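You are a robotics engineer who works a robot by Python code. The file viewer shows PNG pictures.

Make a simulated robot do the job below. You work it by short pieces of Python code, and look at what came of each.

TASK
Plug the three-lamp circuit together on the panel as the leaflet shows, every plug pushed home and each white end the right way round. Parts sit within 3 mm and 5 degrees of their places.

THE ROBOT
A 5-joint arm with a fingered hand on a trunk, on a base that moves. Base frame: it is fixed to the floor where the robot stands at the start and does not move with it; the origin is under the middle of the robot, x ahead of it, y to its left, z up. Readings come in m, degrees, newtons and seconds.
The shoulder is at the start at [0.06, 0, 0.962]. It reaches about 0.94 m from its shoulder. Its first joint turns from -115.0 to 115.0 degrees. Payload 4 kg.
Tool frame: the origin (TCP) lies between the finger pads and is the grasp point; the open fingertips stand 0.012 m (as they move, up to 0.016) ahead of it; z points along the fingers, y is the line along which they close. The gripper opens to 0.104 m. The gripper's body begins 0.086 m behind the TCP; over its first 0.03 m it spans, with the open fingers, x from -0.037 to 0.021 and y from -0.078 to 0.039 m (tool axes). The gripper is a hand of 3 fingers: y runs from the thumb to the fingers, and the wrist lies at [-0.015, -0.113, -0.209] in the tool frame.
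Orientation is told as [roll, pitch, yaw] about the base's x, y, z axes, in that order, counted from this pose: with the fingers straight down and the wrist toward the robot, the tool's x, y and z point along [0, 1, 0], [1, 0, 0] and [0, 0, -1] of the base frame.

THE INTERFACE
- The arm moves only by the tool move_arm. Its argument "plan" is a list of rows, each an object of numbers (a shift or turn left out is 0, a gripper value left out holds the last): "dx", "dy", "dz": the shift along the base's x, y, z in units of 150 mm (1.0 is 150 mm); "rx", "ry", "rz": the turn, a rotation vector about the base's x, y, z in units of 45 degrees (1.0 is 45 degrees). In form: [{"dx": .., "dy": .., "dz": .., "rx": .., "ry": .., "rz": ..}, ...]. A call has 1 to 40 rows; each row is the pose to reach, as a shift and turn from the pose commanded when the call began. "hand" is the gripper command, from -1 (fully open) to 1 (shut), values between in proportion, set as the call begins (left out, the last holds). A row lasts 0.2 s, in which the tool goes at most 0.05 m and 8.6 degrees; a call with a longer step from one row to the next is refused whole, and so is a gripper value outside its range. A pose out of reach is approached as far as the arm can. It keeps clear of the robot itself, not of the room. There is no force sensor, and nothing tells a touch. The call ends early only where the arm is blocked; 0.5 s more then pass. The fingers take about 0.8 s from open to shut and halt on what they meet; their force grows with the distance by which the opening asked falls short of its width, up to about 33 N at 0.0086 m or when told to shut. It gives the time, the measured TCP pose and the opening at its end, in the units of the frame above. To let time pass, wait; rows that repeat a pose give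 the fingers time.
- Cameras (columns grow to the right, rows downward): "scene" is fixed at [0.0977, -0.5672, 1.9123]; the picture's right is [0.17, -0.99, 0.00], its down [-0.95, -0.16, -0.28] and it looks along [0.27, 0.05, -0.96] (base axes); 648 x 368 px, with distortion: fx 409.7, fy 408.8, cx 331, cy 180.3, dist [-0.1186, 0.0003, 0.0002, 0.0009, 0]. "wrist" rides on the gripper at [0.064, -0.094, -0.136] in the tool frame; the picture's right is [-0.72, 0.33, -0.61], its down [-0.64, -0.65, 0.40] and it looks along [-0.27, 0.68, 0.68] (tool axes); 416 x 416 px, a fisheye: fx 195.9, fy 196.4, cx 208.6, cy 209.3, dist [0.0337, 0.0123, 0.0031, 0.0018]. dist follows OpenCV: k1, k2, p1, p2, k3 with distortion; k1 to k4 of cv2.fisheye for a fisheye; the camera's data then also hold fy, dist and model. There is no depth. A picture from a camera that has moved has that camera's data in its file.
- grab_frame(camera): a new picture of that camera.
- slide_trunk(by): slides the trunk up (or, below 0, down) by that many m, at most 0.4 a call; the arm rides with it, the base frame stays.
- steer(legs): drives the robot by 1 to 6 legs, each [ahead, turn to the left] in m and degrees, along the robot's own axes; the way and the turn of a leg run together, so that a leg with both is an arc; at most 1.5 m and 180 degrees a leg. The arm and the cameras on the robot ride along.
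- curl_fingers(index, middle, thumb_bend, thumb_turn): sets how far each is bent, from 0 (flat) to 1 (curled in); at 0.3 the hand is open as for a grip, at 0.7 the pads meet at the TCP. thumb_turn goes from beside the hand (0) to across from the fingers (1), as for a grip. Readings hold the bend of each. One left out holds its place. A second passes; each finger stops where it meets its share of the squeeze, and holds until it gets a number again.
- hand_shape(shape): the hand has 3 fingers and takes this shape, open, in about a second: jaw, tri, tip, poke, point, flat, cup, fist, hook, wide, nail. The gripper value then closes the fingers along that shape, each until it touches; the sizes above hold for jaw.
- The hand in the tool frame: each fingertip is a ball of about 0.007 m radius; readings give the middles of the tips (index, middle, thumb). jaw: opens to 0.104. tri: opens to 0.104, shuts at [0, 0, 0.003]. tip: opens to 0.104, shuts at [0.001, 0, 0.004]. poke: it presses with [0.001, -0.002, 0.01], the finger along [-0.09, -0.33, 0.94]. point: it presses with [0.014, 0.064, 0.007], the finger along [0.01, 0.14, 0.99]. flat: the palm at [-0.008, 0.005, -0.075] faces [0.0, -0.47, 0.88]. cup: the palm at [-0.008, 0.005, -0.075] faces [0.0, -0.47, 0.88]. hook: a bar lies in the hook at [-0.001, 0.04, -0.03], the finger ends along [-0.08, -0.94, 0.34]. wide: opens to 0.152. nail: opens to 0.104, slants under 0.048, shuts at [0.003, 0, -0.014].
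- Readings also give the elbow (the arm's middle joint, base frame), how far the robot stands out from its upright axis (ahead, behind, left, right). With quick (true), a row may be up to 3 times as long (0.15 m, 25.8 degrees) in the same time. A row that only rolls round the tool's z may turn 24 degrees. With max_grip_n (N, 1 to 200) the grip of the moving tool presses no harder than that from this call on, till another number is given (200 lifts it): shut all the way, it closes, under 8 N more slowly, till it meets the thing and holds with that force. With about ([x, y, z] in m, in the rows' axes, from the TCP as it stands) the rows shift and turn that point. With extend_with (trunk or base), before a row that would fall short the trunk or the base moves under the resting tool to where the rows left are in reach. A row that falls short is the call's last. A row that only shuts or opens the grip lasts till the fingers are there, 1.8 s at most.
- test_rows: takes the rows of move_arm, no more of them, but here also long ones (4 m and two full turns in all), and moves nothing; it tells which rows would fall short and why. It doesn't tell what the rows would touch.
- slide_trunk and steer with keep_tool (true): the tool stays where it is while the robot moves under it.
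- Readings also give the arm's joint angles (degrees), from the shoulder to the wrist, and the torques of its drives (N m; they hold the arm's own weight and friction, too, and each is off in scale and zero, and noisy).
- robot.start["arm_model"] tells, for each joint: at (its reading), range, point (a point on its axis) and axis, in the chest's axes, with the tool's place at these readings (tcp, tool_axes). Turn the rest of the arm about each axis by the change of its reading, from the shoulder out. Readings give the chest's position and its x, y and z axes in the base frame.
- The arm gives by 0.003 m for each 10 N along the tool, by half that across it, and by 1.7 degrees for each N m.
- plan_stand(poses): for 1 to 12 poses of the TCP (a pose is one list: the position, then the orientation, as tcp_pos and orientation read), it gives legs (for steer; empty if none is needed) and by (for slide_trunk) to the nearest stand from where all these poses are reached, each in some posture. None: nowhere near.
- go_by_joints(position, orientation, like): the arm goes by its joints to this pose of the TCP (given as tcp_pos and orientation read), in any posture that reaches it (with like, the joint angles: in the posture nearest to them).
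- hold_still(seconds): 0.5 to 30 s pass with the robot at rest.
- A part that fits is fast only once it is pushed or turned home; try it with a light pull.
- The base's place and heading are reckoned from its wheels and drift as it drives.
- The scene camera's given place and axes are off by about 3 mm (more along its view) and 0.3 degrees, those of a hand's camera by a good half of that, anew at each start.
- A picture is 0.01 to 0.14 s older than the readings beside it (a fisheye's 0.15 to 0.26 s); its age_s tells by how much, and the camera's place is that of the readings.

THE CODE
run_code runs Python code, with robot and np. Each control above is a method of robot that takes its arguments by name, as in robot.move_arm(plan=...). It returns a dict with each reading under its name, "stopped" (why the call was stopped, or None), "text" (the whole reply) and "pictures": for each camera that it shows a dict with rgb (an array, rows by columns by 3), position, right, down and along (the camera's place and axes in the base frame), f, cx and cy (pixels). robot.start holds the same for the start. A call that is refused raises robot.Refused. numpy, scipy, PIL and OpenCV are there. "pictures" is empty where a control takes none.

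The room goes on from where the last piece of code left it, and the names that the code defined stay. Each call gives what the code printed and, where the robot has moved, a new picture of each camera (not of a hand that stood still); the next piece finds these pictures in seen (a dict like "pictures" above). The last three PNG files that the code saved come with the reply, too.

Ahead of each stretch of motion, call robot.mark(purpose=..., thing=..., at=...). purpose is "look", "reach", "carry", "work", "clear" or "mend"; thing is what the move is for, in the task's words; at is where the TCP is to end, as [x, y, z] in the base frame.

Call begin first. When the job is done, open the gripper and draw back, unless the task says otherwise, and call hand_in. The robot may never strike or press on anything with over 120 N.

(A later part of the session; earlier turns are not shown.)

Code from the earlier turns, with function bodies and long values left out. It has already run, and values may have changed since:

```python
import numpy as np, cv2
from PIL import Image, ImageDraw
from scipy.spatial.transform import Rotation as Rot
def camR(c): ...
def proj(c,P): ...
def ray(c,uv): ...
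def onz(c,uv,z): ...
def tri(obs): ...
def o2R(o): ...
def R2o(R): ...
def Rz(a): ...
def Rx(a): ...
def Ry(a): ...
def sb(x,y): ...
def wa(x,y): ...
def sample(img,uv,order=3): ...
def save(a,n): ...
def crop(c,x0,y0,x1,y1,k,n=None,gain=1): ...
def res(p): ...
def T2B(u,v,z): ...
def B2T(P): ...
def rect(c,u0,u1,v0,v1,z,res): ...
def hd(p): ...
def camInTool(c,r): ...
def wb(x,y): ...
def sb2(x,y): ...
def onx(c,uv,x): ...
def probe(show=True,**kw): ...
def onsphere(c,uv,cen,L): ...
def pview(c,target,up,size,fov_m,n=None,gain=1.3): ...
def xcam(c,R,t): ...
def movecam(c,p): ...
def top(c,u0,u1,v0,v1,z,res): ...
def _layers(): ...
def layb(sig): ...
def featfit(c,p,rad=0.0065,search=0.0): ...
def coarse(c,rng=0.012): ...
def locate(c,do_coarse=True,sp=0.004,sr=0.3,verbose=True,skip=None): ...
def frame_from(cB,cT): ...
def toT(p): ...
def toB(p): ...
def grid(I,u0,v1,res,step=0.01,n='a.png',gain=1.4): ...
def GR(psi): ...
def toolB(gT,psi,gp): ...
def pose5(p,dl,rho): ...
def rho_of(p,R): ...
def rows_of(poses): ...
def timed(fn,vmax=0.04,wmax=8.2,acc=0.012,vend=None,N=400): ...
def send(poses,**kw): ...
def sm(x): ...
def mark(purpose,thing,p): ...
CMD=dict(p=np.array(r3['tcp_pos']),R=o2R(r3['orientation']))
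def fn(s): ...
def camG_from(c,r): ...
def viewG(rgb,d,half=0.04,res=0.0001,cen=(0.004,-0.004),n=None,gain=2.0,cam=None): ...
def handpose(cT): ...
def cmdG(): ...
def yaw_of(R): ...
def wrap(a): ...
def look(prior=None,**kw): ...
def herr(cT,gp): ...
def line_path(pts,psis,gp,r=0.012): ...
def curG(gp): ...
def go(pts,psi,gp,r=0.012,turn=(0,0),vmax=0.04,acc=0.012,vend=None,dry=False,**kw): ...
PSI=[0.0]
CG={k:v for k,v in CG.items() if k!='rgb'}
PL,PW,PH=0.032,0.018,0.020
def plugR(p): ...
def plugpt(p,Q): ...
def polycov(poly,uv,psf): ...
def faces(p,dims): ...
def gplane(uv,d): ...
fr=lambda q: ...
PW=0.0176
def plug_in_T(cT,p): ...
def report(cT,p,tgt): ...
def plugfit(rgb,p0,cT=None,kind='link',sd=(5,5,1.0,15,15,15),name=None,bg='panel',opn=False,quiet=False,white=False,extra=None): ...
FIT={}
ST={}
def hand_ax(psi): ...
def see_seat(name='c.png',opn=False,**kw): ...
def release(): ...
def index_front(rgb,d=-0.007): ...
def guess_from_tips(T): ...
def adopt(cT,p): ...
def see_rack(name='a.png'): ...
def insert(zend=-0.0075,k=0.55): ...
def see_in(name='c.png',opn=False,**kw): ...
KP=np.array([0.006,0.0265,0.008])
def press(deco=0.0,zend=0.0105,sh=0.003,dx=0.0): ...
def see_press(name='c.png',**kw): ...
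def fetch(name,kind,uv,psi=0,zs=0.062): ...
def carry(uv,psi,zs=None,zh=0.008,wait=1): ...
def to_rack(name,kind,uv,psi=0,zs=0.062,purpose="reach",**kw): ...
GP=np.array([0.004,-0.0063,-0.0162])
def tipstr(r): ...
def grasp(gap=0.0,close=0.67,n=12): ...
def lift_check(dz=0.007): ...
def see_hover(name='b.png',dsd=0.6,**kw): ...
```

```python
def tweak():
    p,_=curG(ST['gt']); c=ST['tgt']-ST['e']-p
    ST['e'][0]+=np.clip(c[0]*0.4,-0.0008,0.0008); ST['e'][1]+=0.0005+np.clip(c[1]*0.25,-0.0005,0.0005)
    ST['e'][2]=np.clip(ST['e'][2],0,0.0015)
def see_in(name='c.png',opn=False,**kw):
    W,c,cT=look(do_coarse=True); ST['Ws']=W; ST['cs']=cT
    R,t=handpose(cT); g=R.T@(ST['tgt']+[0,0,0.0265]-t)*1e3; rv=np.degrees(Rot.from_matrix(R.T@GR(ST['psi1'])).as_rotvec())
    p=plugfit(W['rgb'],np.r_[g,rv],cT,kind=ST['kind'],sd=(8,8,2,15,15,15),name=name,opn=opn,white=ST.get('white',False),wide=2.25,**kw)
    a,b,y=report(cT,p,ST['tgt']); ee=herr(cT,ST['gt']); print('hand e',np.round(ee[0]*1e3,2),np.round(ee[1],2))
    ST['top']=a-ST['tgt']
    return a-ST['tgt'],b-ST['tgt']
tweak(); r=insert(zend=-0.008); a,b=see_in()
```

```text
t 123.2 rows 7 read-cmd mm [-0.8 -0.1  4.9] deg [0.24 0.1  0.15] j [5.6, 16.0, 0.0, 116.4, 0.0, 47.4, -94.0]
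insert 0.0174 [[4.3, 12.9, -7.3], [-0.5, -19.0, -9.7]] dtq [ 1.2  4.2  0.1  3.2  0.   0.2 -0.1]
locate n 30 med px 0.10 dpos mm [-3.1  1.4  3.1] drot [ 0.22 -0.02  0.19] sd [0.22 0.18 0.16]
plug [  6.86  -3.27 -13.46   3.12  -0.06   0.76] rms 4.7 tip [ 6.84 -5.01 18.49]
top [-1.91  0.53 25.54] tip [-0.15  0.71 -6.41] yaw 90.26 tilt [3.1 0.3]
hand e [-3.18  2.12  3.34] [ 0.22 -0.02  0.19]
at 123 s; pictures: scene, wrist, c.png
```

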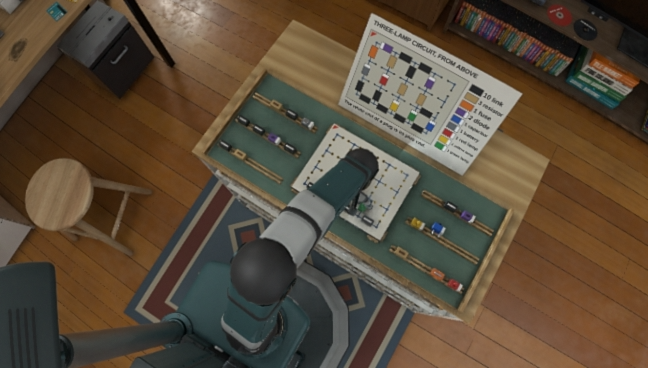

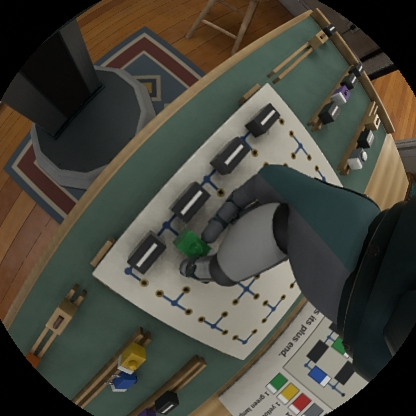

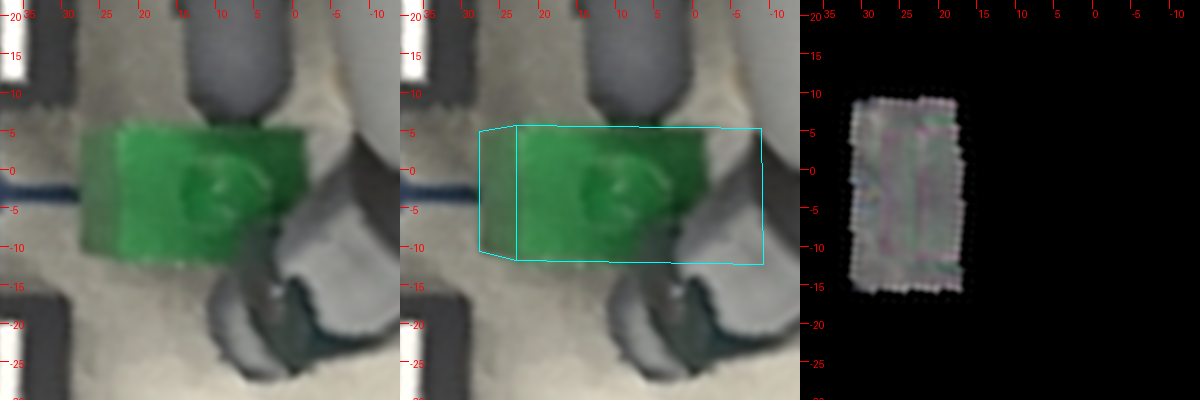

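```python
def press(deco=0.0,zend=0.0105,sh=0.002,dx=0.0,lean=0.5):
    X,Hh=hand_ax(ST['psi1']); p,_=curG(KP); e=ST['e'].copy(); e[2]=0; t=ST['tgt']-e+X*dx
    o=ST['top'].copy(); o[2]=0; o=X*(o@X)*lean
    mark("work",ST['name']+" (press home)",toolB(t+[0,0,zend],ST['psi1'],KP)[0])
    a=p+Hh*0.0025+[0,0,0.005]; zc=0.034+deco
    pts=[a,[a[0],a[1],zc+0.002],t+o+[0,0,zc+0.002]]+([t+o+[0,0,0.023+ST.get('solid',0)]] if zend<0.02+ST.get('solid',0) else [])+[t+Hh*sh+[0,0,zend]]
    ps=go(pts,ST['psi1'],KP,r=[0.002,0.008,0.007,0.002],turn=(0.02,0.025),acc=0.008,vend=lambda rem,m:0.0045+0.9*np.maximum(rem-0.014-deco,0),dry=True)
    r=send(ps+[ps[-1]],max_grip_n=200); PSI[0]=ST['psi1']
    print('press',tipstr(r),'dtq',np.round(np.array(r['joint torques'])-ST['tq'],1))
    return r
r=robot.curl_fingers(thumb_bend=0.50); print(r['grip_width'],tipstr(r))
r=press(deco=0.008,zend=0.028,sh=0,dx=0.003)
```

```text
0.0305 [[4.3, 12.9, -7.3], [2.1, -30.0, -19.0]]
t 126.9 rows 12 read-cmd mm [-0.8  0.3  5.4] deg [ 0.4 -0.   0.2] j [9.9, 13.1, 0.0, 115.2, 0.0, 51.4, -97.5]
press [[4.9, 12.8, -10.2], [1.5, -28.6, -18.5]] dtq [ 0.7  3.1  0.   1.3 -0.  -0.2 -0.1]
at 127 s; pictures: scene, wrist
```

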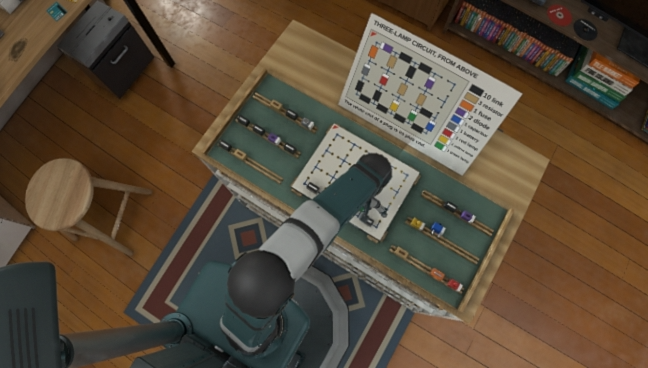

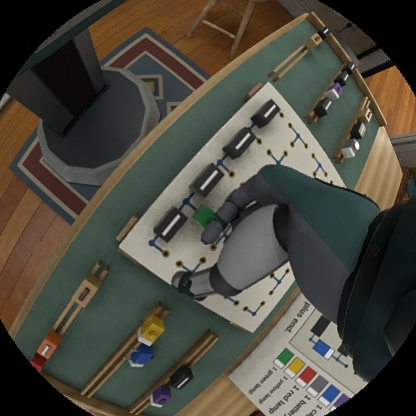

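```python
def see_press(name='c.png',z=0.020,**kw):
    W,c,cT=look(prior=np.array([0,0.001,0.004])); ST['Wp']=W; ST['cp']=cT
    R,t=handpose(cT); g=R.T@(ST['tgt']+[0,0,z]-t)*1e3; rv=np.degrees(Rot.from_matrix(R.T@GR(ST['psi1'])).as_rotvec())
    p=plugfit(W['rgb'],np.r_[g,rv],cT,kind=ST['kind'],sd=(5,5,6,10,10,10),opn=True,white=ST.get('white',False),**kw)
    a,b,y=report(cT,p,ST['tgt']); ee=herr(cT,KP); kz=(R@KP+t-ST['tgt'])*1e3
    X=GR(ST['psi1'])[:,0]; off=((a+b)/2-ST['tgt'])@X*1e3; sl=(CG['position'][0]*1e3-p[0]-16)/(p[2]+10-CG['position'][2]*1e3)
    print('hand e',np.round(ee[0]*1e3,1),np.round(ee[1],2),'KP',np.round(kz,1),'top z by parallax %.1f'%(a[2]*1e3-off/sl))
    if name:
        J=viewG(W['rgb'],p[2]*1e-3,half=0.028,res=0.00012,cen=(0.010,0.024),gain=1.5); D=ImageDraw.Draw(J)
        for k,(poly,vis) in faces(p,(PL,PW,PH)).items():
            if vis:
                q=gplane(poly,p[2]*1e-3); xy=[((0.038-a_[0])/0.00012,(0.052-a_[1])/0.00012) for a_ in q]; D.line(xy+xy[:1],fill='cyan')
        J.save(name)
    return a-ST['tgt']
a=see_press(z=0.025)
```

```text
locate n 25 med px 0.08 dpos mm [-2.5 -0.1 -2. ] drot [ 0.35 -0.07  0.1 ] sd [0.23 0.24 0.22]
plug [ 1.02 26.07 19.2  -2.24  0.7  -1.73] rms 3.9 tip [ 1.43 27.32 51.17]
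top [ 0.06  2.29 19.15] tip [ -1.14   2.08 -12.83] yaw 91.84 tilt [-2.2 -0.4]
hand e [-2.3  2.   2.3] [ 0.35 -0.07  0.1 ] KP [-0.4 -2.8 30.3] top z by parallax 28.2
at 127 s; pictures: c.png
```

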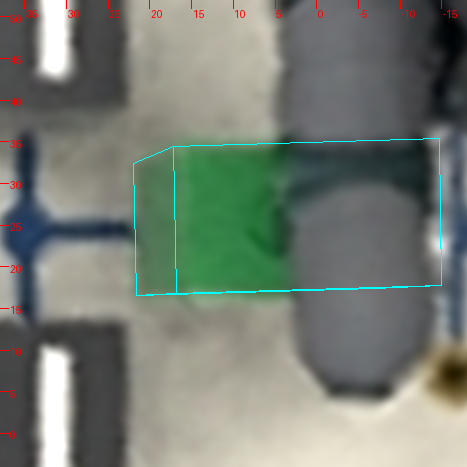

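```python
X,Hh=hand_ax(90); p,_=curG(KP)
ps=go([p+Hh*0.002+[0,0,-0.010]],PSI[0],KP,acc=0.003,vend=lambda rem,m:0.004+0*m,dry=True); r=send(ps+[ps[-1]])
print('press',tipstr(r),'dtq',np.round(np.array(r['joint torques'])-ST['tq'],1))
a=see_press()
```

```text
t 128.0 rows 5 read-cmd mm [-1.4  0.1  7.1] deg [ 0.4 -0.1  0.2] j [9.6, 14.0, 0.0, 115.6, 0.0, 50.1, -97.2]
press [[5.3, 11.8, -13.4], [1.5, -28.6, -18.5]] dtq [ 0.8  6.  -0.   2.1 -0.  -0.6 -0. ]
locate n 25 med px 0.08 dpos mm [-2.8 -0.5 -0.5] drot [ 0.32 -0.06  0.1 ] sd [0.22 0.23 0.22]
plug [ 0.78 23.43 16.37 -3.01 -0.16 -1.42] rms 5.2 tip [ 0.71 25.11 48.33]
top [ 0.34  2.01 13.52] tip [ -1.3    2.25 -18.43] yaw 91.53 tilt [-3.   0.4]
hand e [-2.7  1.5  3.9] [ 0.32 -0.06  0.1 ] KP [-2.7 -3.3 21.9] top z by parallax 22.2
at 128 s; pictures: scene, wrist, c.png
```

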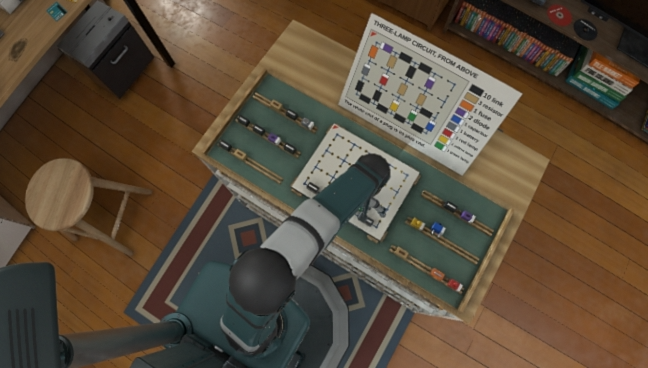

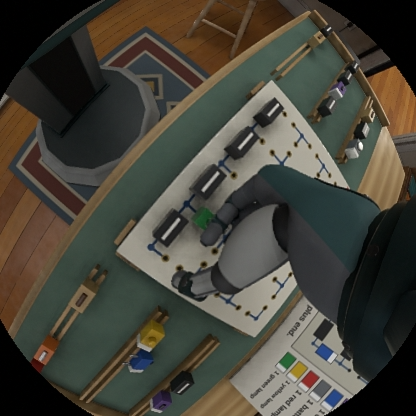

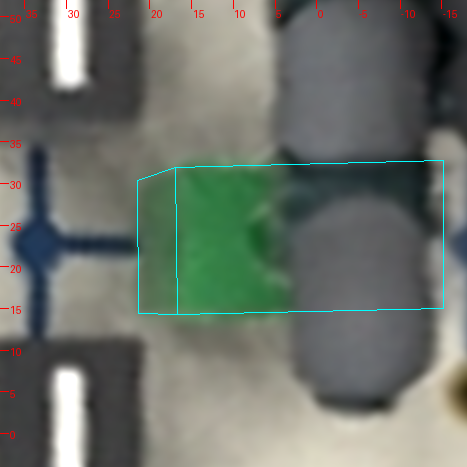

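```python
def pick(name,kind,uv,psi=0,zs=0.066,white=False):
    r=to_rack(name,kind,uv,psi,zs=zs); ST['white']=white
    W=robot.grab_frame(camera='wrist')['pictures']['wrist']
    p=see_rack()
    ok=FIT['rms']<9 and np.linalg.norm((ST['src']-ST['srcC'])[:2])<0.005
    i=ST['tips0'][0]*1e3; okf=9.5<i[1]<13.6 and -11.5<i[2]<-6.0 and r['grip_width']>0.0225
    print('rack ok',ok,'fingers ok',okf)
    return ok and okf
ok=pick("link between the last two columns","link",(259,70))
viewG(ST['Wr']['rgb'],-0.009,half=0.04,res=0.00013,cen=(0.005,-0.005),gain=2,n='b.png');
```

```text
t 131.6 rows 16 read-cmd mm [0.9 0.5 3.1] deg [-0.    0.08 -0.06] j [29.0, 50.3, 0.0, 57.5, 0.0, 72.2, -26.4]
tips 0.0289 [[4.8, 13.7, -8.2], [1.5, -28.6, -18.5]]
locate n 20 med px 0.08 dpos mm [ 0.9  0.4 -1. ] drot [ 0.06  0.05 -0.08] sd [0.29 0.37 0.3 ]
e by panel [ 0.75  0.46 -1.11]
plug [ 4.87 -9.44 12.97 -0.11  0.02 -0.06] rms 4.2 tip [ 4.89 -9.38 44.97]
plug minus expected [ 0.15 -0.15  0.28 -0.17  0.07  0.02]
e by plug [ 0.87  0.64 -0.83]
rack ok True fingers ok False
at 132 s; pictures: scene, wrist, a.png, b.png
```

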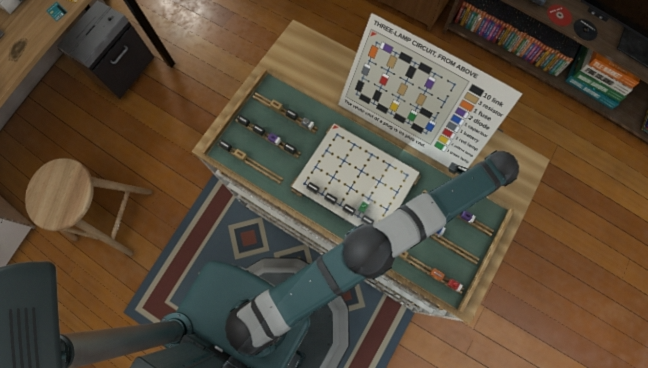

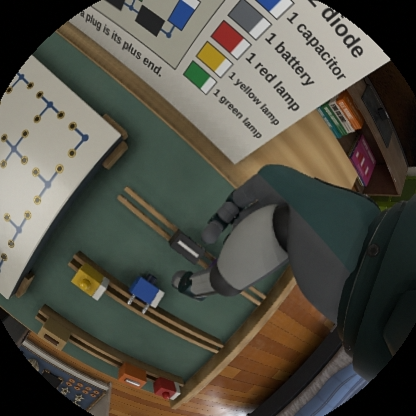

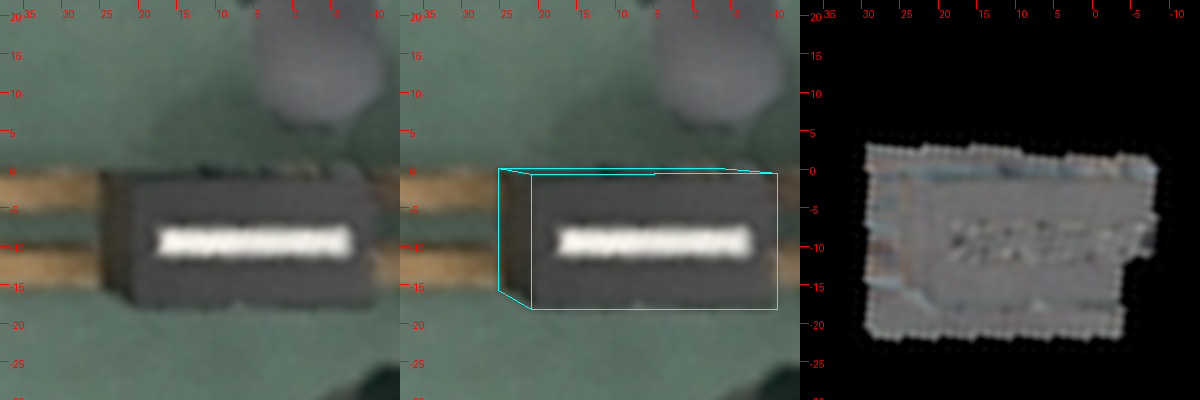

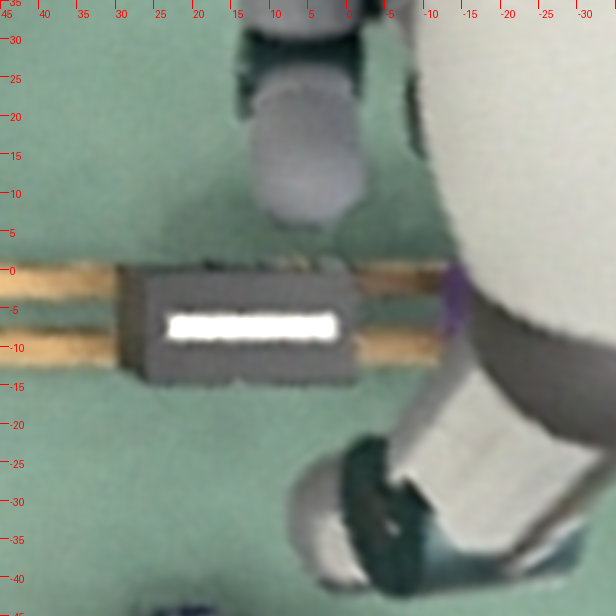

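```python
def setGP():
    i=ST['tips0'][0]; GP[1]=i[1]-0.0177; GP[2]=min(-0.015,max(-0.0168,i[2]-0.0072))
def grasp(gap=-0.0003,close=0.67,n=13):
    setGP(); t=ST['srcC']-[0,0,0.0003]; X,Hh=hand_ax(ST['psi0'])
    r=go([t+Hh*0.002+[0,0,0.014],t+Hh*0.0015+[0,0,0.003],t+Hh*gap],PSI[0],GP,r=[0.008,0.002],vend=lambda rem,m:0.003+0.7*rem,max_grip_n=n)
    r=robot.curl_fingers(thumb_bend=close); print('grip',r['grip_width'],tipstr(r),r['bend'])
    if r['grip_width']>0.020:
        r=robot.hold_still(seconds=0.5); print('grip+',r['grip_width'],tipstr(r),r['bend'])
    return r
def held(r):
    d=np.linalg.norm(hd(r['fingertips'])[0]-ST['tips0'][0])
    ok=0.0145<r['grip_width']<0.0186 and d>0.0018 and ST['pl'][2]<-10.5 and FIT['rms']<10
    print('index pushed %.1f mm'%(d*1e3),'held',ok); return ok
r=grasp(); r=lift_check()
if held(r):
    ST['dexp']=ST['pl'][2]+0.3; PEXP=np.array([6.5,ST['pl'][1]+1,ST['dexp'],8.0,-1.5,1.5])
    r=carry((85.5,-28.5),0,wait=0); p=see_hover()
```

```text
t 132.7 rows 4 read-cmd mm [ 0.4 -0.4  3.6] deg [-0.    0.08 -0.06] j [29.2, 50.6, 0.0, 61.7, 0.0, 67.7, -26.6]
grip 0.0171 [[3.8, 15.1, -5.8], [2.0, -16.8, -8.1]] [0.75, 0.97, 0.41, 1.0]
t 135.0 rows 3 read-cmd mm [-0.2  0.5  3.2] deg [ 0.   -0.08  0.16] j [29.1, 49.9, 0.0, 62.0, 0.0, 68.1, -26.6]
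lift 0.0172 [[2.6, 15.3, -4.6], [1.8, -16.9, -7.5]] [0.74, 0.97, 0.65, 1.0]
plug [  5.28  -0.39 -12.88   3.87  -1.63   2.07] rms 4.9 tip [ 4.41 -2.57 19.04]
index pushed 4.5 mm held True
t 137.7 rows 12 read-cmd mm [-0.9 -0.2  4.1] deg [ 0.2  -0.08 -0.14] j [15.8, 22.9, 0.0, 102.9, 0.0, 54.0, -14.4]
carry 0.0165 [[3.9, 16.7, -2.1], [-1.3, -14.0, -5.0]] [0.48, -15.78, -0.2, -6.1, -0.01, -0.02, 0.04]
locate n 55 med px 0.07 dpos mm [-0.9 -0.4  0.2] drot [ 0.05 -0.07 -0.33] sd [0.16 0.2  0.09]
guess [  6.5   1.6 -12.6   5.5  -1.    1. ]
plug [  3.53   0.75 -11.43   9.5   -1.74  -4.54] rms 5.7 tip [ 2.36 -4.49 20.12]
top [ 1.29  4.05 38.75] tip [ 2.61 -1.14  7.2 ] yaw 5.72 tilt [ 2.4 -9.3]
e [-0.77 -0.59  0.22] dyaw -5.72
at 138 s; pictures: scene, wrist, c.png, b.png
```

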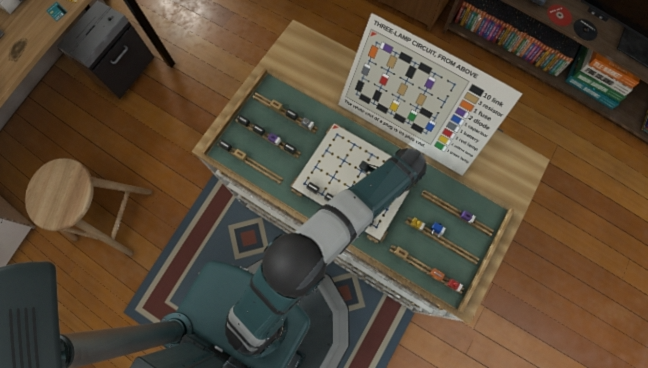

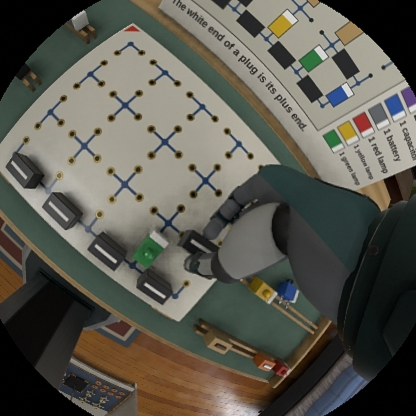

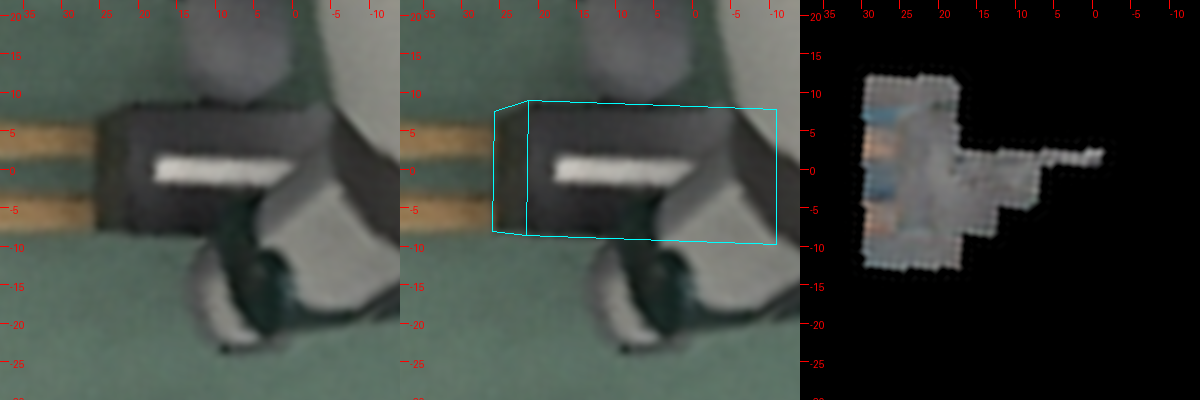

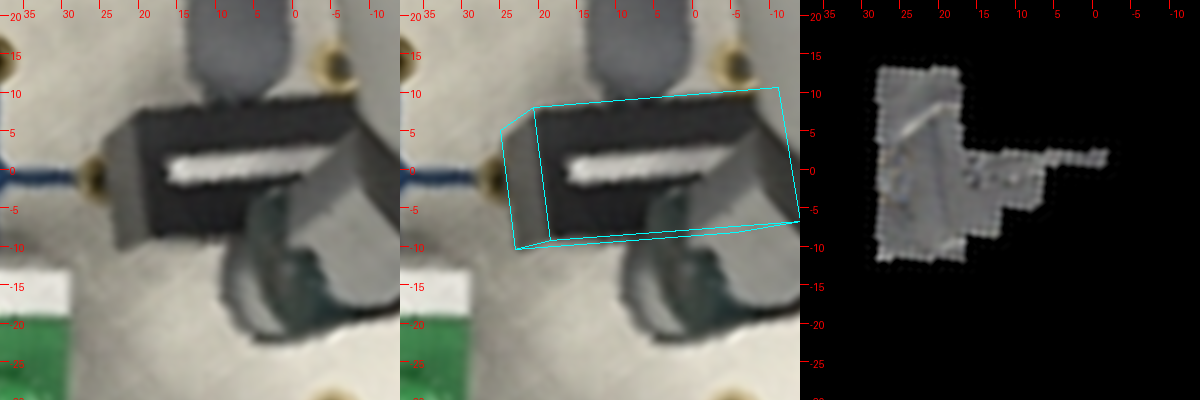

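```python
def finish(solid=0.0,dx=0.0,auto=True):
    tweak(); r=insert(zend=-0.008); a,b=see_in('a.png')
    X,Hh=hand_ax(ST['psi1'])
    ok=abs(b@X)<0.0018 and abs(b@Hh)<0.0013 and a[2]<0.0285 and FIT['rms']<10 and abs(a@Hh)<0.004
    print('pins in',ok)
    if ok and auto: return home(solid,dx)
    return False
def home(solid=0.0,dx=0.0):
    r=robot.curl_fingers(thumb_bend=0.50); print('open',r['grip_width'],tipstr(r))
    ST['solid']=solid; KP[1]=0.0265+0.6*(hd(r['fingertips'])[0][1]-0.0135)
    r=press(deco=solid,zend=0.0105+solid,dx=dx)
    a=see_press()
    return True
finish()
```

```text
t 139.4 rows 7 read-cmd mm [-0.4  0.4  6.3] deg [ 0.29 -0.1   0.18] j [16.2, 23.6, 0.0, 104.3, 0.0, 51.8, -9.5]
insert 0.0174 [[4.0, 15.6, -7.2], [0.9, -16.7, -7.2]] dtq [ 0.   1.9 -0.1  1.8 -0.  -0.1  0. ]
locate n 54 med px 0.07 dpos mm [-0.2  0.1  1.6] drot [ 0.18 -0.09  0.01] sd [0.14 0.18 0.08]
plug [  4.19  -2.15 -12.46   0.98  -0.04  -2.84] rms 4.9 tip [ 4.15 -2.7  19.54]
top [ 0.45 -0.04 25.98] tip [ 0.5  -0.49 -6.01] yaw -1.38 tilt [ 0.1 -0.8]
hand e [0.15 0.7  1.62] [ 0.18 -0.09  0.01]
pins in True
open 0.0335 [[3.7, 16.8, -6.2], [1.7, -30.2, -18.9]]
t 143.2 rows 10 read-cmd mm [0.5 3.2 8.9] deg [ 1.   -0.16  0.12] j [17.0, 19.0, 0.0, 109.5, 0.0, 50.5, -14.6]
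press [[4.7, 14.4, -11.6], [2.3, -29.5, -18.8]] dtq [ 0.6  7.9 -0.1  6.  -0.   0.6 -0.1]
locate n 58 med px 0.06 dpos mm [-0.5 -0.6  0.4] drot [ 0.83 -0.27  0.18] sd [0.14 0.17 0.09]
plug [ 6.95 23.41  5.46 -0.71  0.86  1.41] rms 6.9 tip [ 7.43 23.81 37.45]
top [ 0.88 -0.18 18.01] tip [  0.56   0.68 -13.98] yaw -1.22 tilt [-0.6  1.5]
hand e [0.3 3.1 5. ] [ 0.83 -0.27  0.18] KP [ 1.8  4.9 15.5] top z by parallax 21.2
at 143 s; pictures: scene, wrist, a.png, c.png
```

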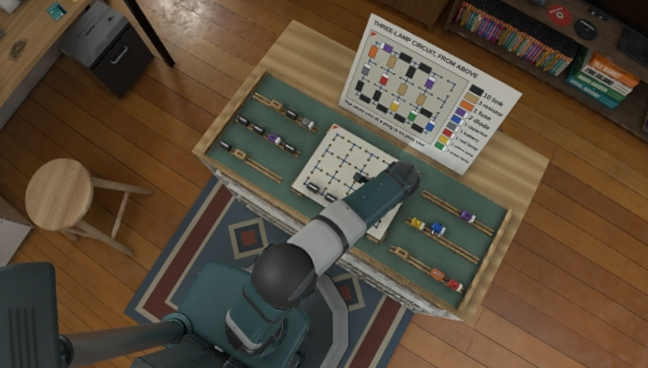

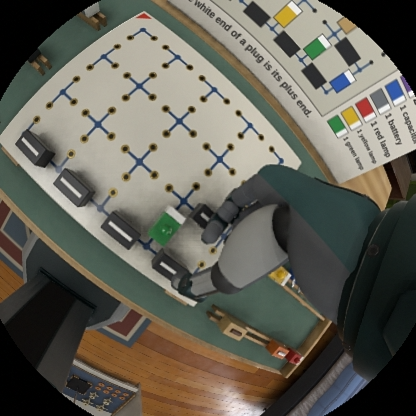

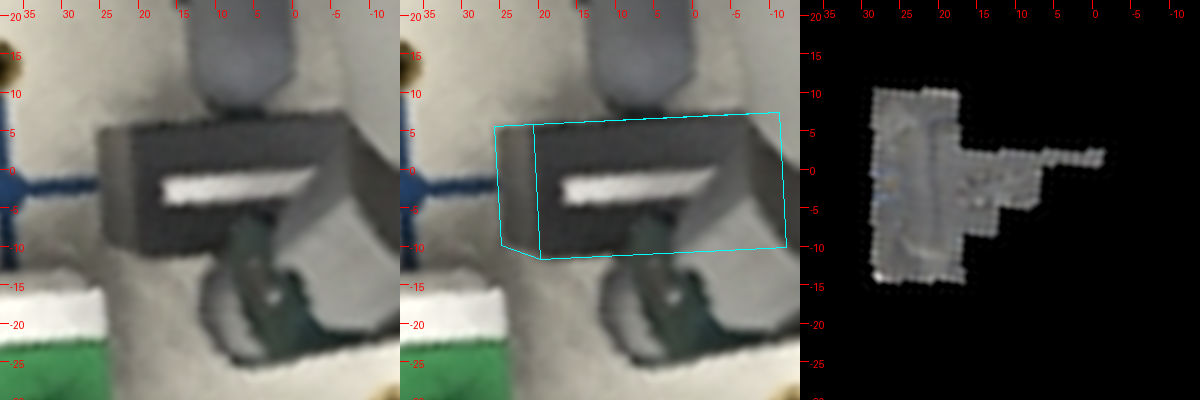

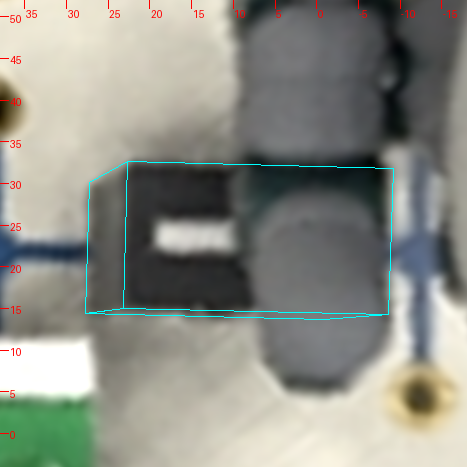

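```python
PLACED=[('link',85.5,-85.5,0),('link',28.5,-85.5,0),('link',-28.5,-85.5,0),('link',-85.5,-85.5,0),('lamp',57,-57,90),('link',85.5,-28.5,0)]
def boxfit(cT,u,v,psi,kind,free=(2,),quiet=True,mask=None):
    """edge fit of one placed plug: returns offsets du,dv,dz (mm) and support"""
    img=cT['rgb'].astype(float); Rm=Rz(psi); l,w=PL/2,PW/2
    V=np.array([[sx*l,sy*w,z] for z in(0.02,0.0) for sx,sy in((1,1),(1,-1),(-1,-1),(-1,1))])@Rm.T+[u*1e-3,v*1e-3,0]
    return V
def overlay(cT,items,name,k=3,box=None,gain=1.5):
    x0,y0,x1,y1=box or (0,0,416,416); J=crop(cT['rgb'],x0,y0,x1,y1,k,None,gain); D=ImageDraw.Draw(J)
    for kind,u,v,psi in items:
        V=boxfit(cT,u,v,psi,kind); q=(proj(cT,V[:4])-[x0,y0]+.5)*k
        for a in q: D.ellipse([a[0]-2,a[1]-2,a[0]+2,a[1]+2],fill='red')
    J.save(name)
def stripe_h(cT,u,v):
    c0=proj(cT,[u*1e-3,v*1e-3,0.0203]); best=[]
    zs=np.arange(0.014,0.030,0.0001); X=np.linspace(-0.0125,0.0125,26)
    return zs,X
def stripe_height(cT,u,v,psi):
    Rm=Rz(psi); g=np.array([[a,b,0] for a in np.linspace(-.0155,.0155,40) for b in np.linspace(-.005,.005,15)]); ins=(np.abs(g[:,0])<0.0125)&(np.abs(g[:,1])<0.0016)
    g=g@Rm.T; zs=np.arange(0.014,0.030,0.0001); sc=[]
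    for z in zs:
        I=sample(cT['rgb'].mean(-1),proj(cT,g+[u*1e-3,v*1e-3,z]),1); sc.append(I[ins].mean()-I[~ins].mean())
    return zs[np.argmax(sc)]*1e3,max(sc)
for kind,u,v,psi in PLACED[:4]: print(u,v,stripe_height(ST['cp'],u,v,psi),stripe_height(ST['ch'],u,v,psi))
overlay(ST['cp'],PLACED,'b.png',6,(0,110,230,310))
def pick(name,kind,uv,psi=0,zs=0.066,white=False,reset=False):
    if reset:
        r=to_rack(name,kind,uv,psi,zs=zs,hand=0.97,max_grip_n=8)
        r=robot.curl_fingers(thumb_bend=0.49,thumb_turn=0.99); ST['tips0']=hd(r['fingertips']); print('open',r['grip_width'],tipstr(r))
    else: r=to_rack(name,kind,uv,psi,zs=zs)
    ST['white']=white
    p=see_rack()
    ok=FIT['rms']<9 and np.linalg.norm((ST['src']-ST['srcC'])[:2])<0.005
    i=ST['tips0'][0]*1e3; okf=9<i[1]<14.5 and -12.5<i[2]<-6.0 and r['grip_width']>0.0215
    print('rack ok',ok,'fingers ok',okf)
    return ok and okf
ok=pick("yellow lamp","lamp",(205,-20),reset=True)
```

```text
85.5 -85.5 (np.float64(20.59999999999996), np.float64(71.51497045552861)) (np.float64(20.69999999999996), np.float64(101.2260451873733))
28.5 -85.5 (np.float64(20.69999999999996), np.float64(106.73024835107931)) (np.float64(20.69999999999996), np.float64(97.67795857813095))
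-28.5 -85.5 (np.float64(20.099999999999966), np.float64(90.46009401226767)) (np.float64(20.499999999999964), np.float64(78.62095386226986))
-85.5 -85.5 (np.float64(19.899999999999967), np.float64(95.44873464000158)) (np.float64(20.19999999999996), np.float64(77.84783111244778))
t 145.5 rows 9 read-cmd mm [-0.1 -0.8  4. ] deg [-0.  -0.   0.2] j [28.2, 30.8, 0.0, 91.2, 0.0, 58.0, -25.7]
tips 0.0 [[4.0, 11.1, -8.2], [2.7, 1.7, -17.5]]
open 0.0174 [[4.0, 11.1, -8.2], [6.0, -20.0, -17.1]]
locate n 45 med px 0.06 dpos mm [ 0.2 -0.3 -0.9] drot [-0.02  0.07  0.1 ] sd [0.14 0.21 0.14]
e by panel [ 0.06 -0.22 -0.97]
plug [ 4.18 -6.3  13.5  -0.36 -0.3  -0.44] rms 7.6 tip [ 4.02 -6.1  45.5 ]
plug minus expected [ 0.16 -0.03 -0.12 -0.35 -0.22 -0.54]
e by plug [ 0.18 -0.2  -1.09]
rack ok True fingers ok False
at 147 s; pictures: scene, wrist, b.png, a.png
```

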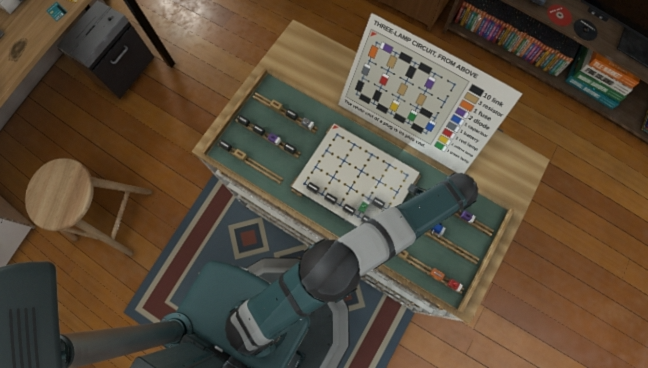

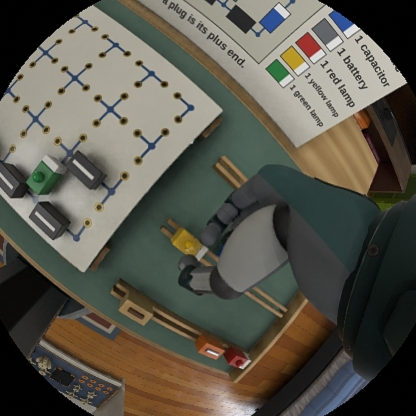

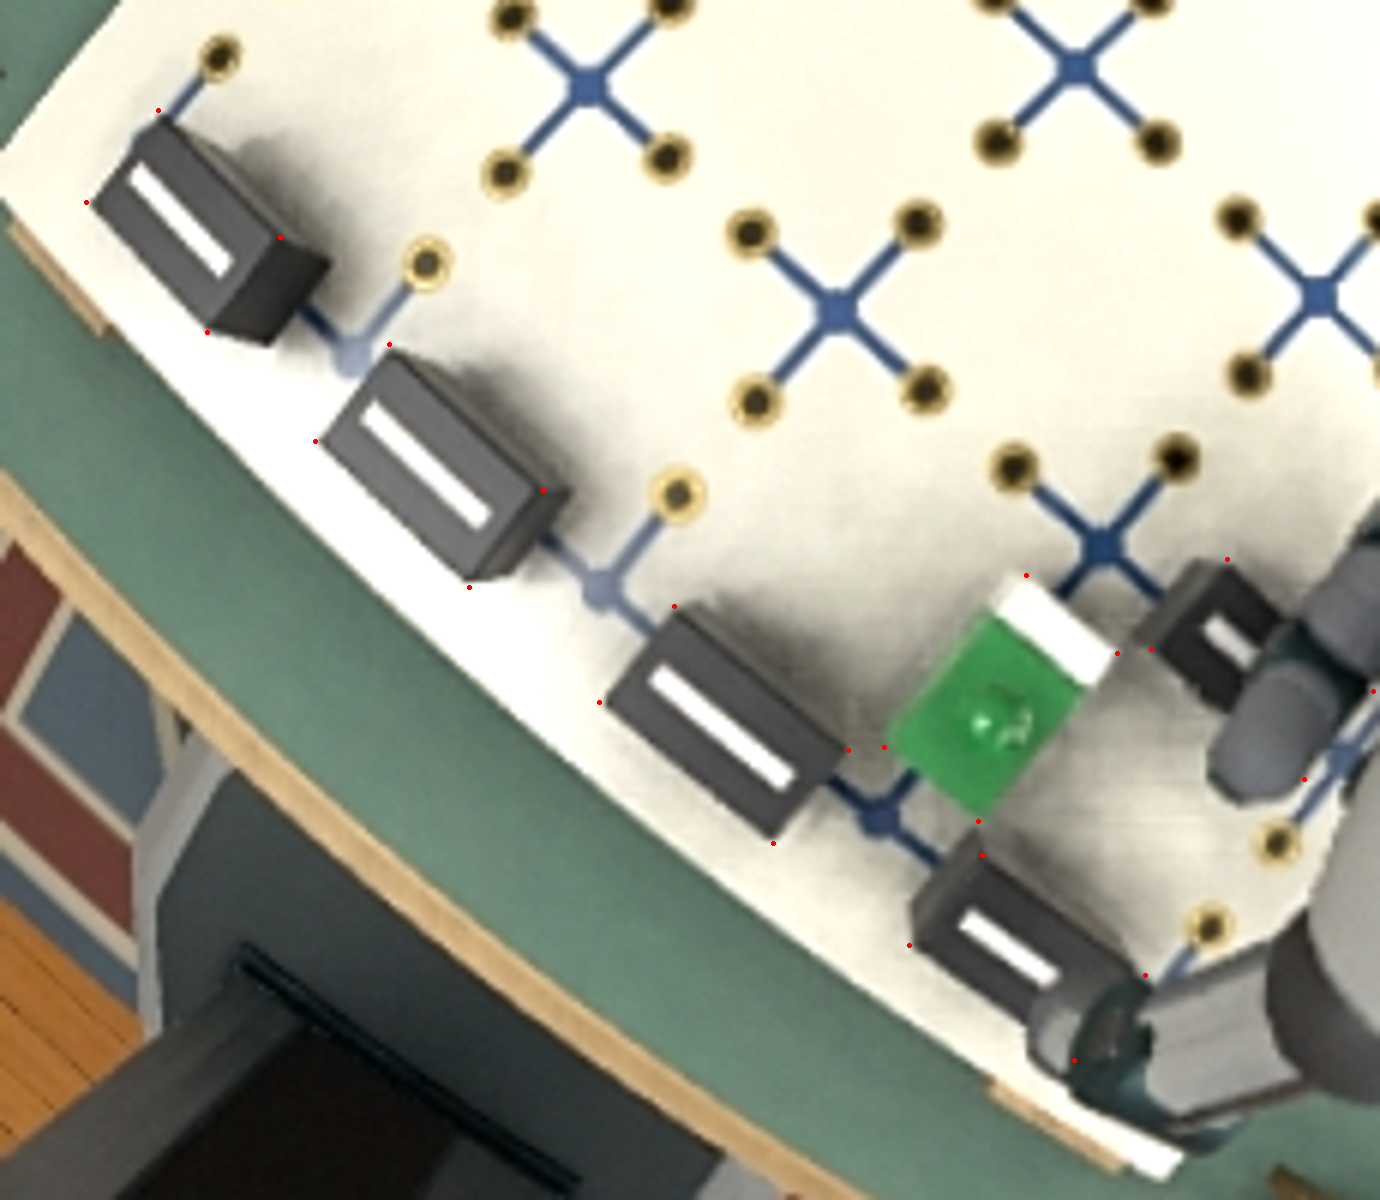

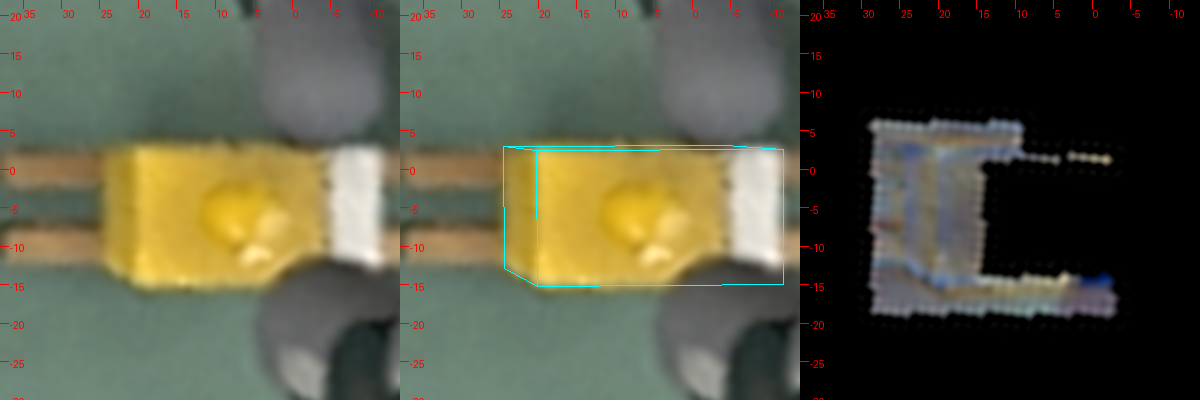

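```python
def grasp(gap=-0.0003,close=0.67,n=13):
    setGP(); t=ST['srcC']-[0,0,0.0003]; X,Hh=hand_ax(ST['psi0'])
    ps=go([t+Hh*0.002+[0,0,0.014],t+Hh*0.0015+[0,0,0.003],t+Hh*gap],PSI[0],GP,r=[0.008,0.002],vend=lambda rem,m:0.003+0.7*rem,dry=True)
    if ST['tips0'][2][1]>-0.026:
        a=(CMD['p'],CMD['R']); ps=[(a[0]+(ps[0][0]-a[0])*0.3,a[1])]+ps
    r=send(ps,max_grip_n=n); print('down',r['grip_width'],tipstr(r)); ST['tips0']=hd(r['fingertips'])
    r=robot.curl_fingers(thumb_bend=close); print('grip',r['grip_width'],tipstr(r),r['bend'])
    if r['grip_width']>0.020:
        r=robot.hold_still(seconds=0.5); print('grip+',r['grip_width'],tipstr(r),r['bend'])
    return r
def take(uv,psi,**kw):
    global PEXP
    r=grasp(); r=lift_check()
    if not held(r): return False
    ST['dexp']=ST['pl'][2]+0.7; PEXP=np.array([ST['pl'][0]+0.3,ST['pl'][1]+1.2,ST['dexp'],8.5,-1.5,0.5])
    r=carry(uv,psi,wait=0,**kw); p=see_hover()
    ok=FIT['rms']<9 and abs(p[3])<15 and abs(p[5])<12 and r['grip_width']>0.014 and ST['ch']['nf']>=10
    print('hover ok',ok); return ok
E_PSI={0:np.array([-0.0004,0.0005,0]),90:np.array([-0.0025,0.0014,0.0005]),-90:np.zeros(3),180:np.zeros(3)}
E_PAN=E_PSI[90]
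ok=take((0,-57),90)
```

```text
t 148.2 rows 5 read-cmd mm [1.2 0.8 3.6] deg [-0.  -0.   0.2] j [28.2, 33.3, 0.0, 92.4, 0.0, 54.3, -25.8]
down 0.026 [[4.0, 11.1, -8.2], [1.5, -28.5, -18.3]]
grip 0.0165 [[3.5, 12.9, -7.3], [1.9, -18.8, -8.9]] [0.75, 0.93, 0.45, 1.0]
t 150.3 rows 3 read-cmd mm [-0.7  0.5  3.5] deg [0.1 0.  0.1] j [28.2, 32.5, 0.0, 92.4, 0.0, 55.0, -25.8]
lift 0.016 [[2.9, 14.2, -2.3], [-1.1, -15.9, -6.8]] [0.74, 0.93, 0.67, 1.0]
plug [  5.73  -2.57 -12.65   6.88  -2.8    1.68] rms 6.2 tip [ 4.22 -6.43 19.08]
index pushed 6.7 mm held True
t 154.3 rows 18 read-cmd mm [1.7 0.6 2.5] deg [0.08 0.   0.06] j [-2.2, 14.3, 0.0, 115.8, 0.0, 49.8, -85.8]
carry 0.0156 [[2.8, 14.9, -1.2], [-3.4, -14.3, -6.0]] [-0.05, -13.62, -0.27, -5.33, -0.05, -0.03, 0.08]
locate n 31 med px 0.06 dpos mm [-0.9  1.2 -1.7] drot [0.1  0.02 0.12] sd [0.27 0.2  0.2 ]
guess [  6.5   1.  -12.    9.4  -1.    1. ]
plug [  4.28  -0.6  -11.73   9.19  -3.35  -8.51] rms 5.3 tip [ 2.04 -5.56 19.8 ]
top [-4.06  0.95 37.31] tip [0.85 3.29 5.77] yaw 99.14 tilt [8.8 4.2]
e [-1.07  1.52 -1.61] dyaw -9.14
hover ok True
at 154 s; pictures: scene, wrist, c.png, b.png
```

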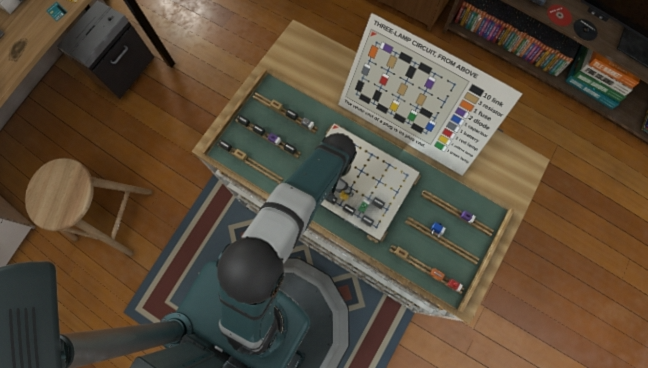

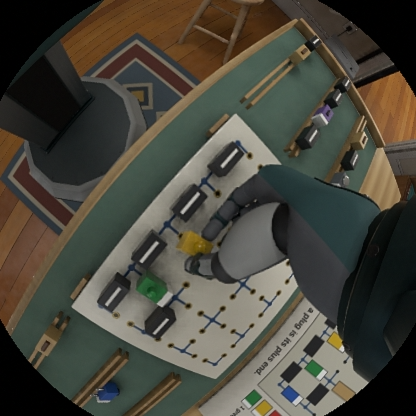

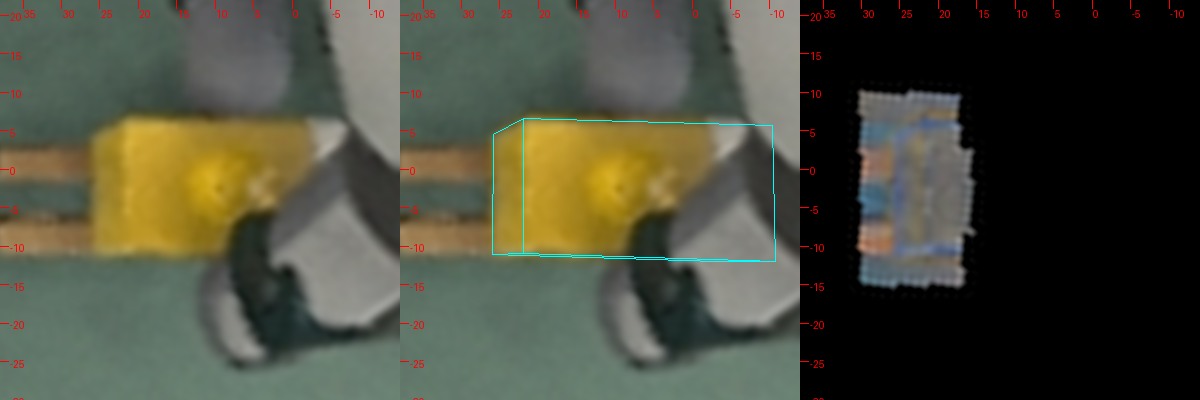

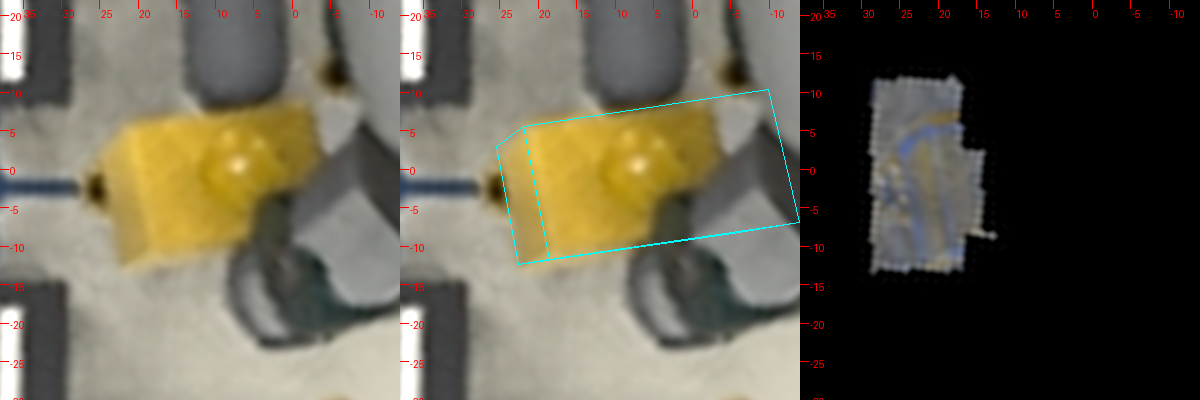

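```python
def tweak():
    p,_=curG(ST['gt']); c=ST['tgt']-ST['e']-p
    ST['e'][0]+=np.clip(c[0]*0.3,-0.0005,0.0005); ST['e'][1]+=0.0005+np.clip(c[1]*0.25,-0.0005,0.0005)
    ST['e'][2]=np.clip(ST['e'][2],-0.0008,0.0012)
finish(solid=0.0075,dx=0.003)
```

```text
t 155.8 rows 7 read-cmd mm [-2.5  1.3  6.4] deg [ 0.24 -0.04  0.12] j [-1.7, 16.0, 0.0, 115.4, 0.0, 48.3, -77.2]
insert 0.0158 [[2.8, 14.2, -3.3], [-4.4, -15.3, -6.3]] dtq [ 1.3  4.7  0.1  2.3 -0.  -0.3 -0.1]
locate n 30 med px 0.06 dpos mm [-4.3  1.   5.2] drot [ 0.33 -0.01  0.11] sd [0.25 0.19 0.18]
plug [  1.34  -0.11  -8.39  18.82  -2.44 -10.64] rms 4.8 tip [ -0.95 -10.24  21.87]
top [-5.44  2.78 26.57] tip [ 4.92  3.72 -3.69] yaw 92.16 tilt [18.9  1.7]
hand e [-4.36  2.12  5.56] [ 0.33 -0.01  0.11]
pins in False
at 156 s; pictures: scene, wrist, a.png
```

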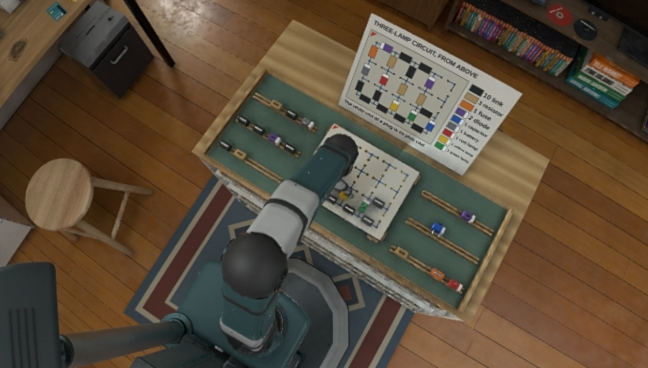

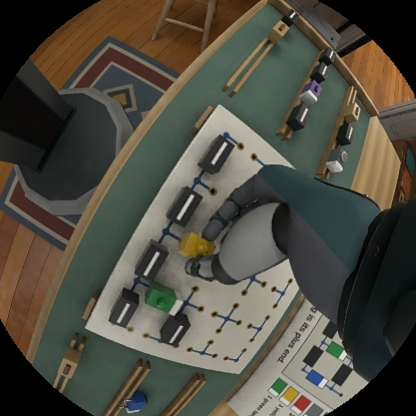

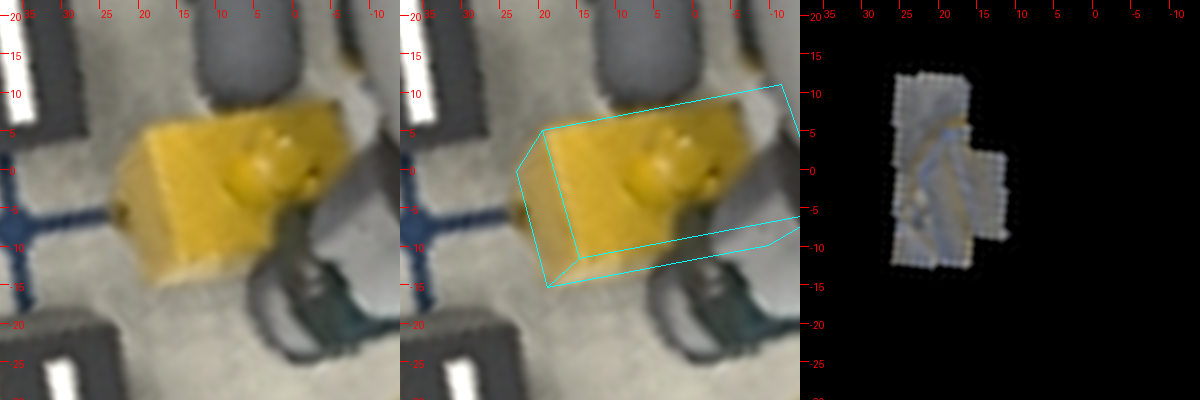

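```python
p,_=curG(ST['gt']); mark("mend","yellow lamp (missed the sockets)",toolB(p+[0,0,0.018],PSI[0],ST['gt'])[0])
ps=go([p+[-0.002,0,0.018]],PSI[0],ST['gt'],acc=0.006,dry=True); r=send(ps+[ps[-1]],max_grip_n=11)
ST['tips']=hd(r['fingertips']); print(r['grip_width'],tipstr(r)); ST['tq2']=r['joint torques']
W,c,cT=look(); ST['Wh']=W; ST['ch']=cT
p=plugfit(W['rgb'],[3,-0.3,-11.5,15,-2.5,-10],cT,kind='lamp',sd=(8,8,0.6,20,3,10),name='b.png',wide=2.25); adopt(cT,p); print(ST['e']*1e3,ST['dyaw'])
```

```text
t 157.0 rows 5 read-cmd mm [-0.3  0.9  2.9] deg [ 0.08 -0.01  0.3 ] j [-1.8, 14.7, 0.0, 114.5, 0.0, 50.7, -77.3]
0.0149 [[3.2, 14.0, -2.3], [4.0, -14.9, -6.0]]
locate n 31 med px 0.06 dpos mm [-0.7  1.5 -1.7] drot [ 0.12 -0.    0.24] sd [0.27 0.2  0.18]
plug [  5.33   2.12 -11.48  17.61  -1.37   5.5 ] rms 6.0 tip [ 5.05 -7.58 19.02]
top [-6.77 -0.88 40.54] tip [ 2.87 -1.95 10.05] yaw 76.04 tilt [17.5 -1.9]
[-0.885   1.9981 -1.5412] 13.960811168833459
at 157 s; pictures: scene, wrist, b.png
```

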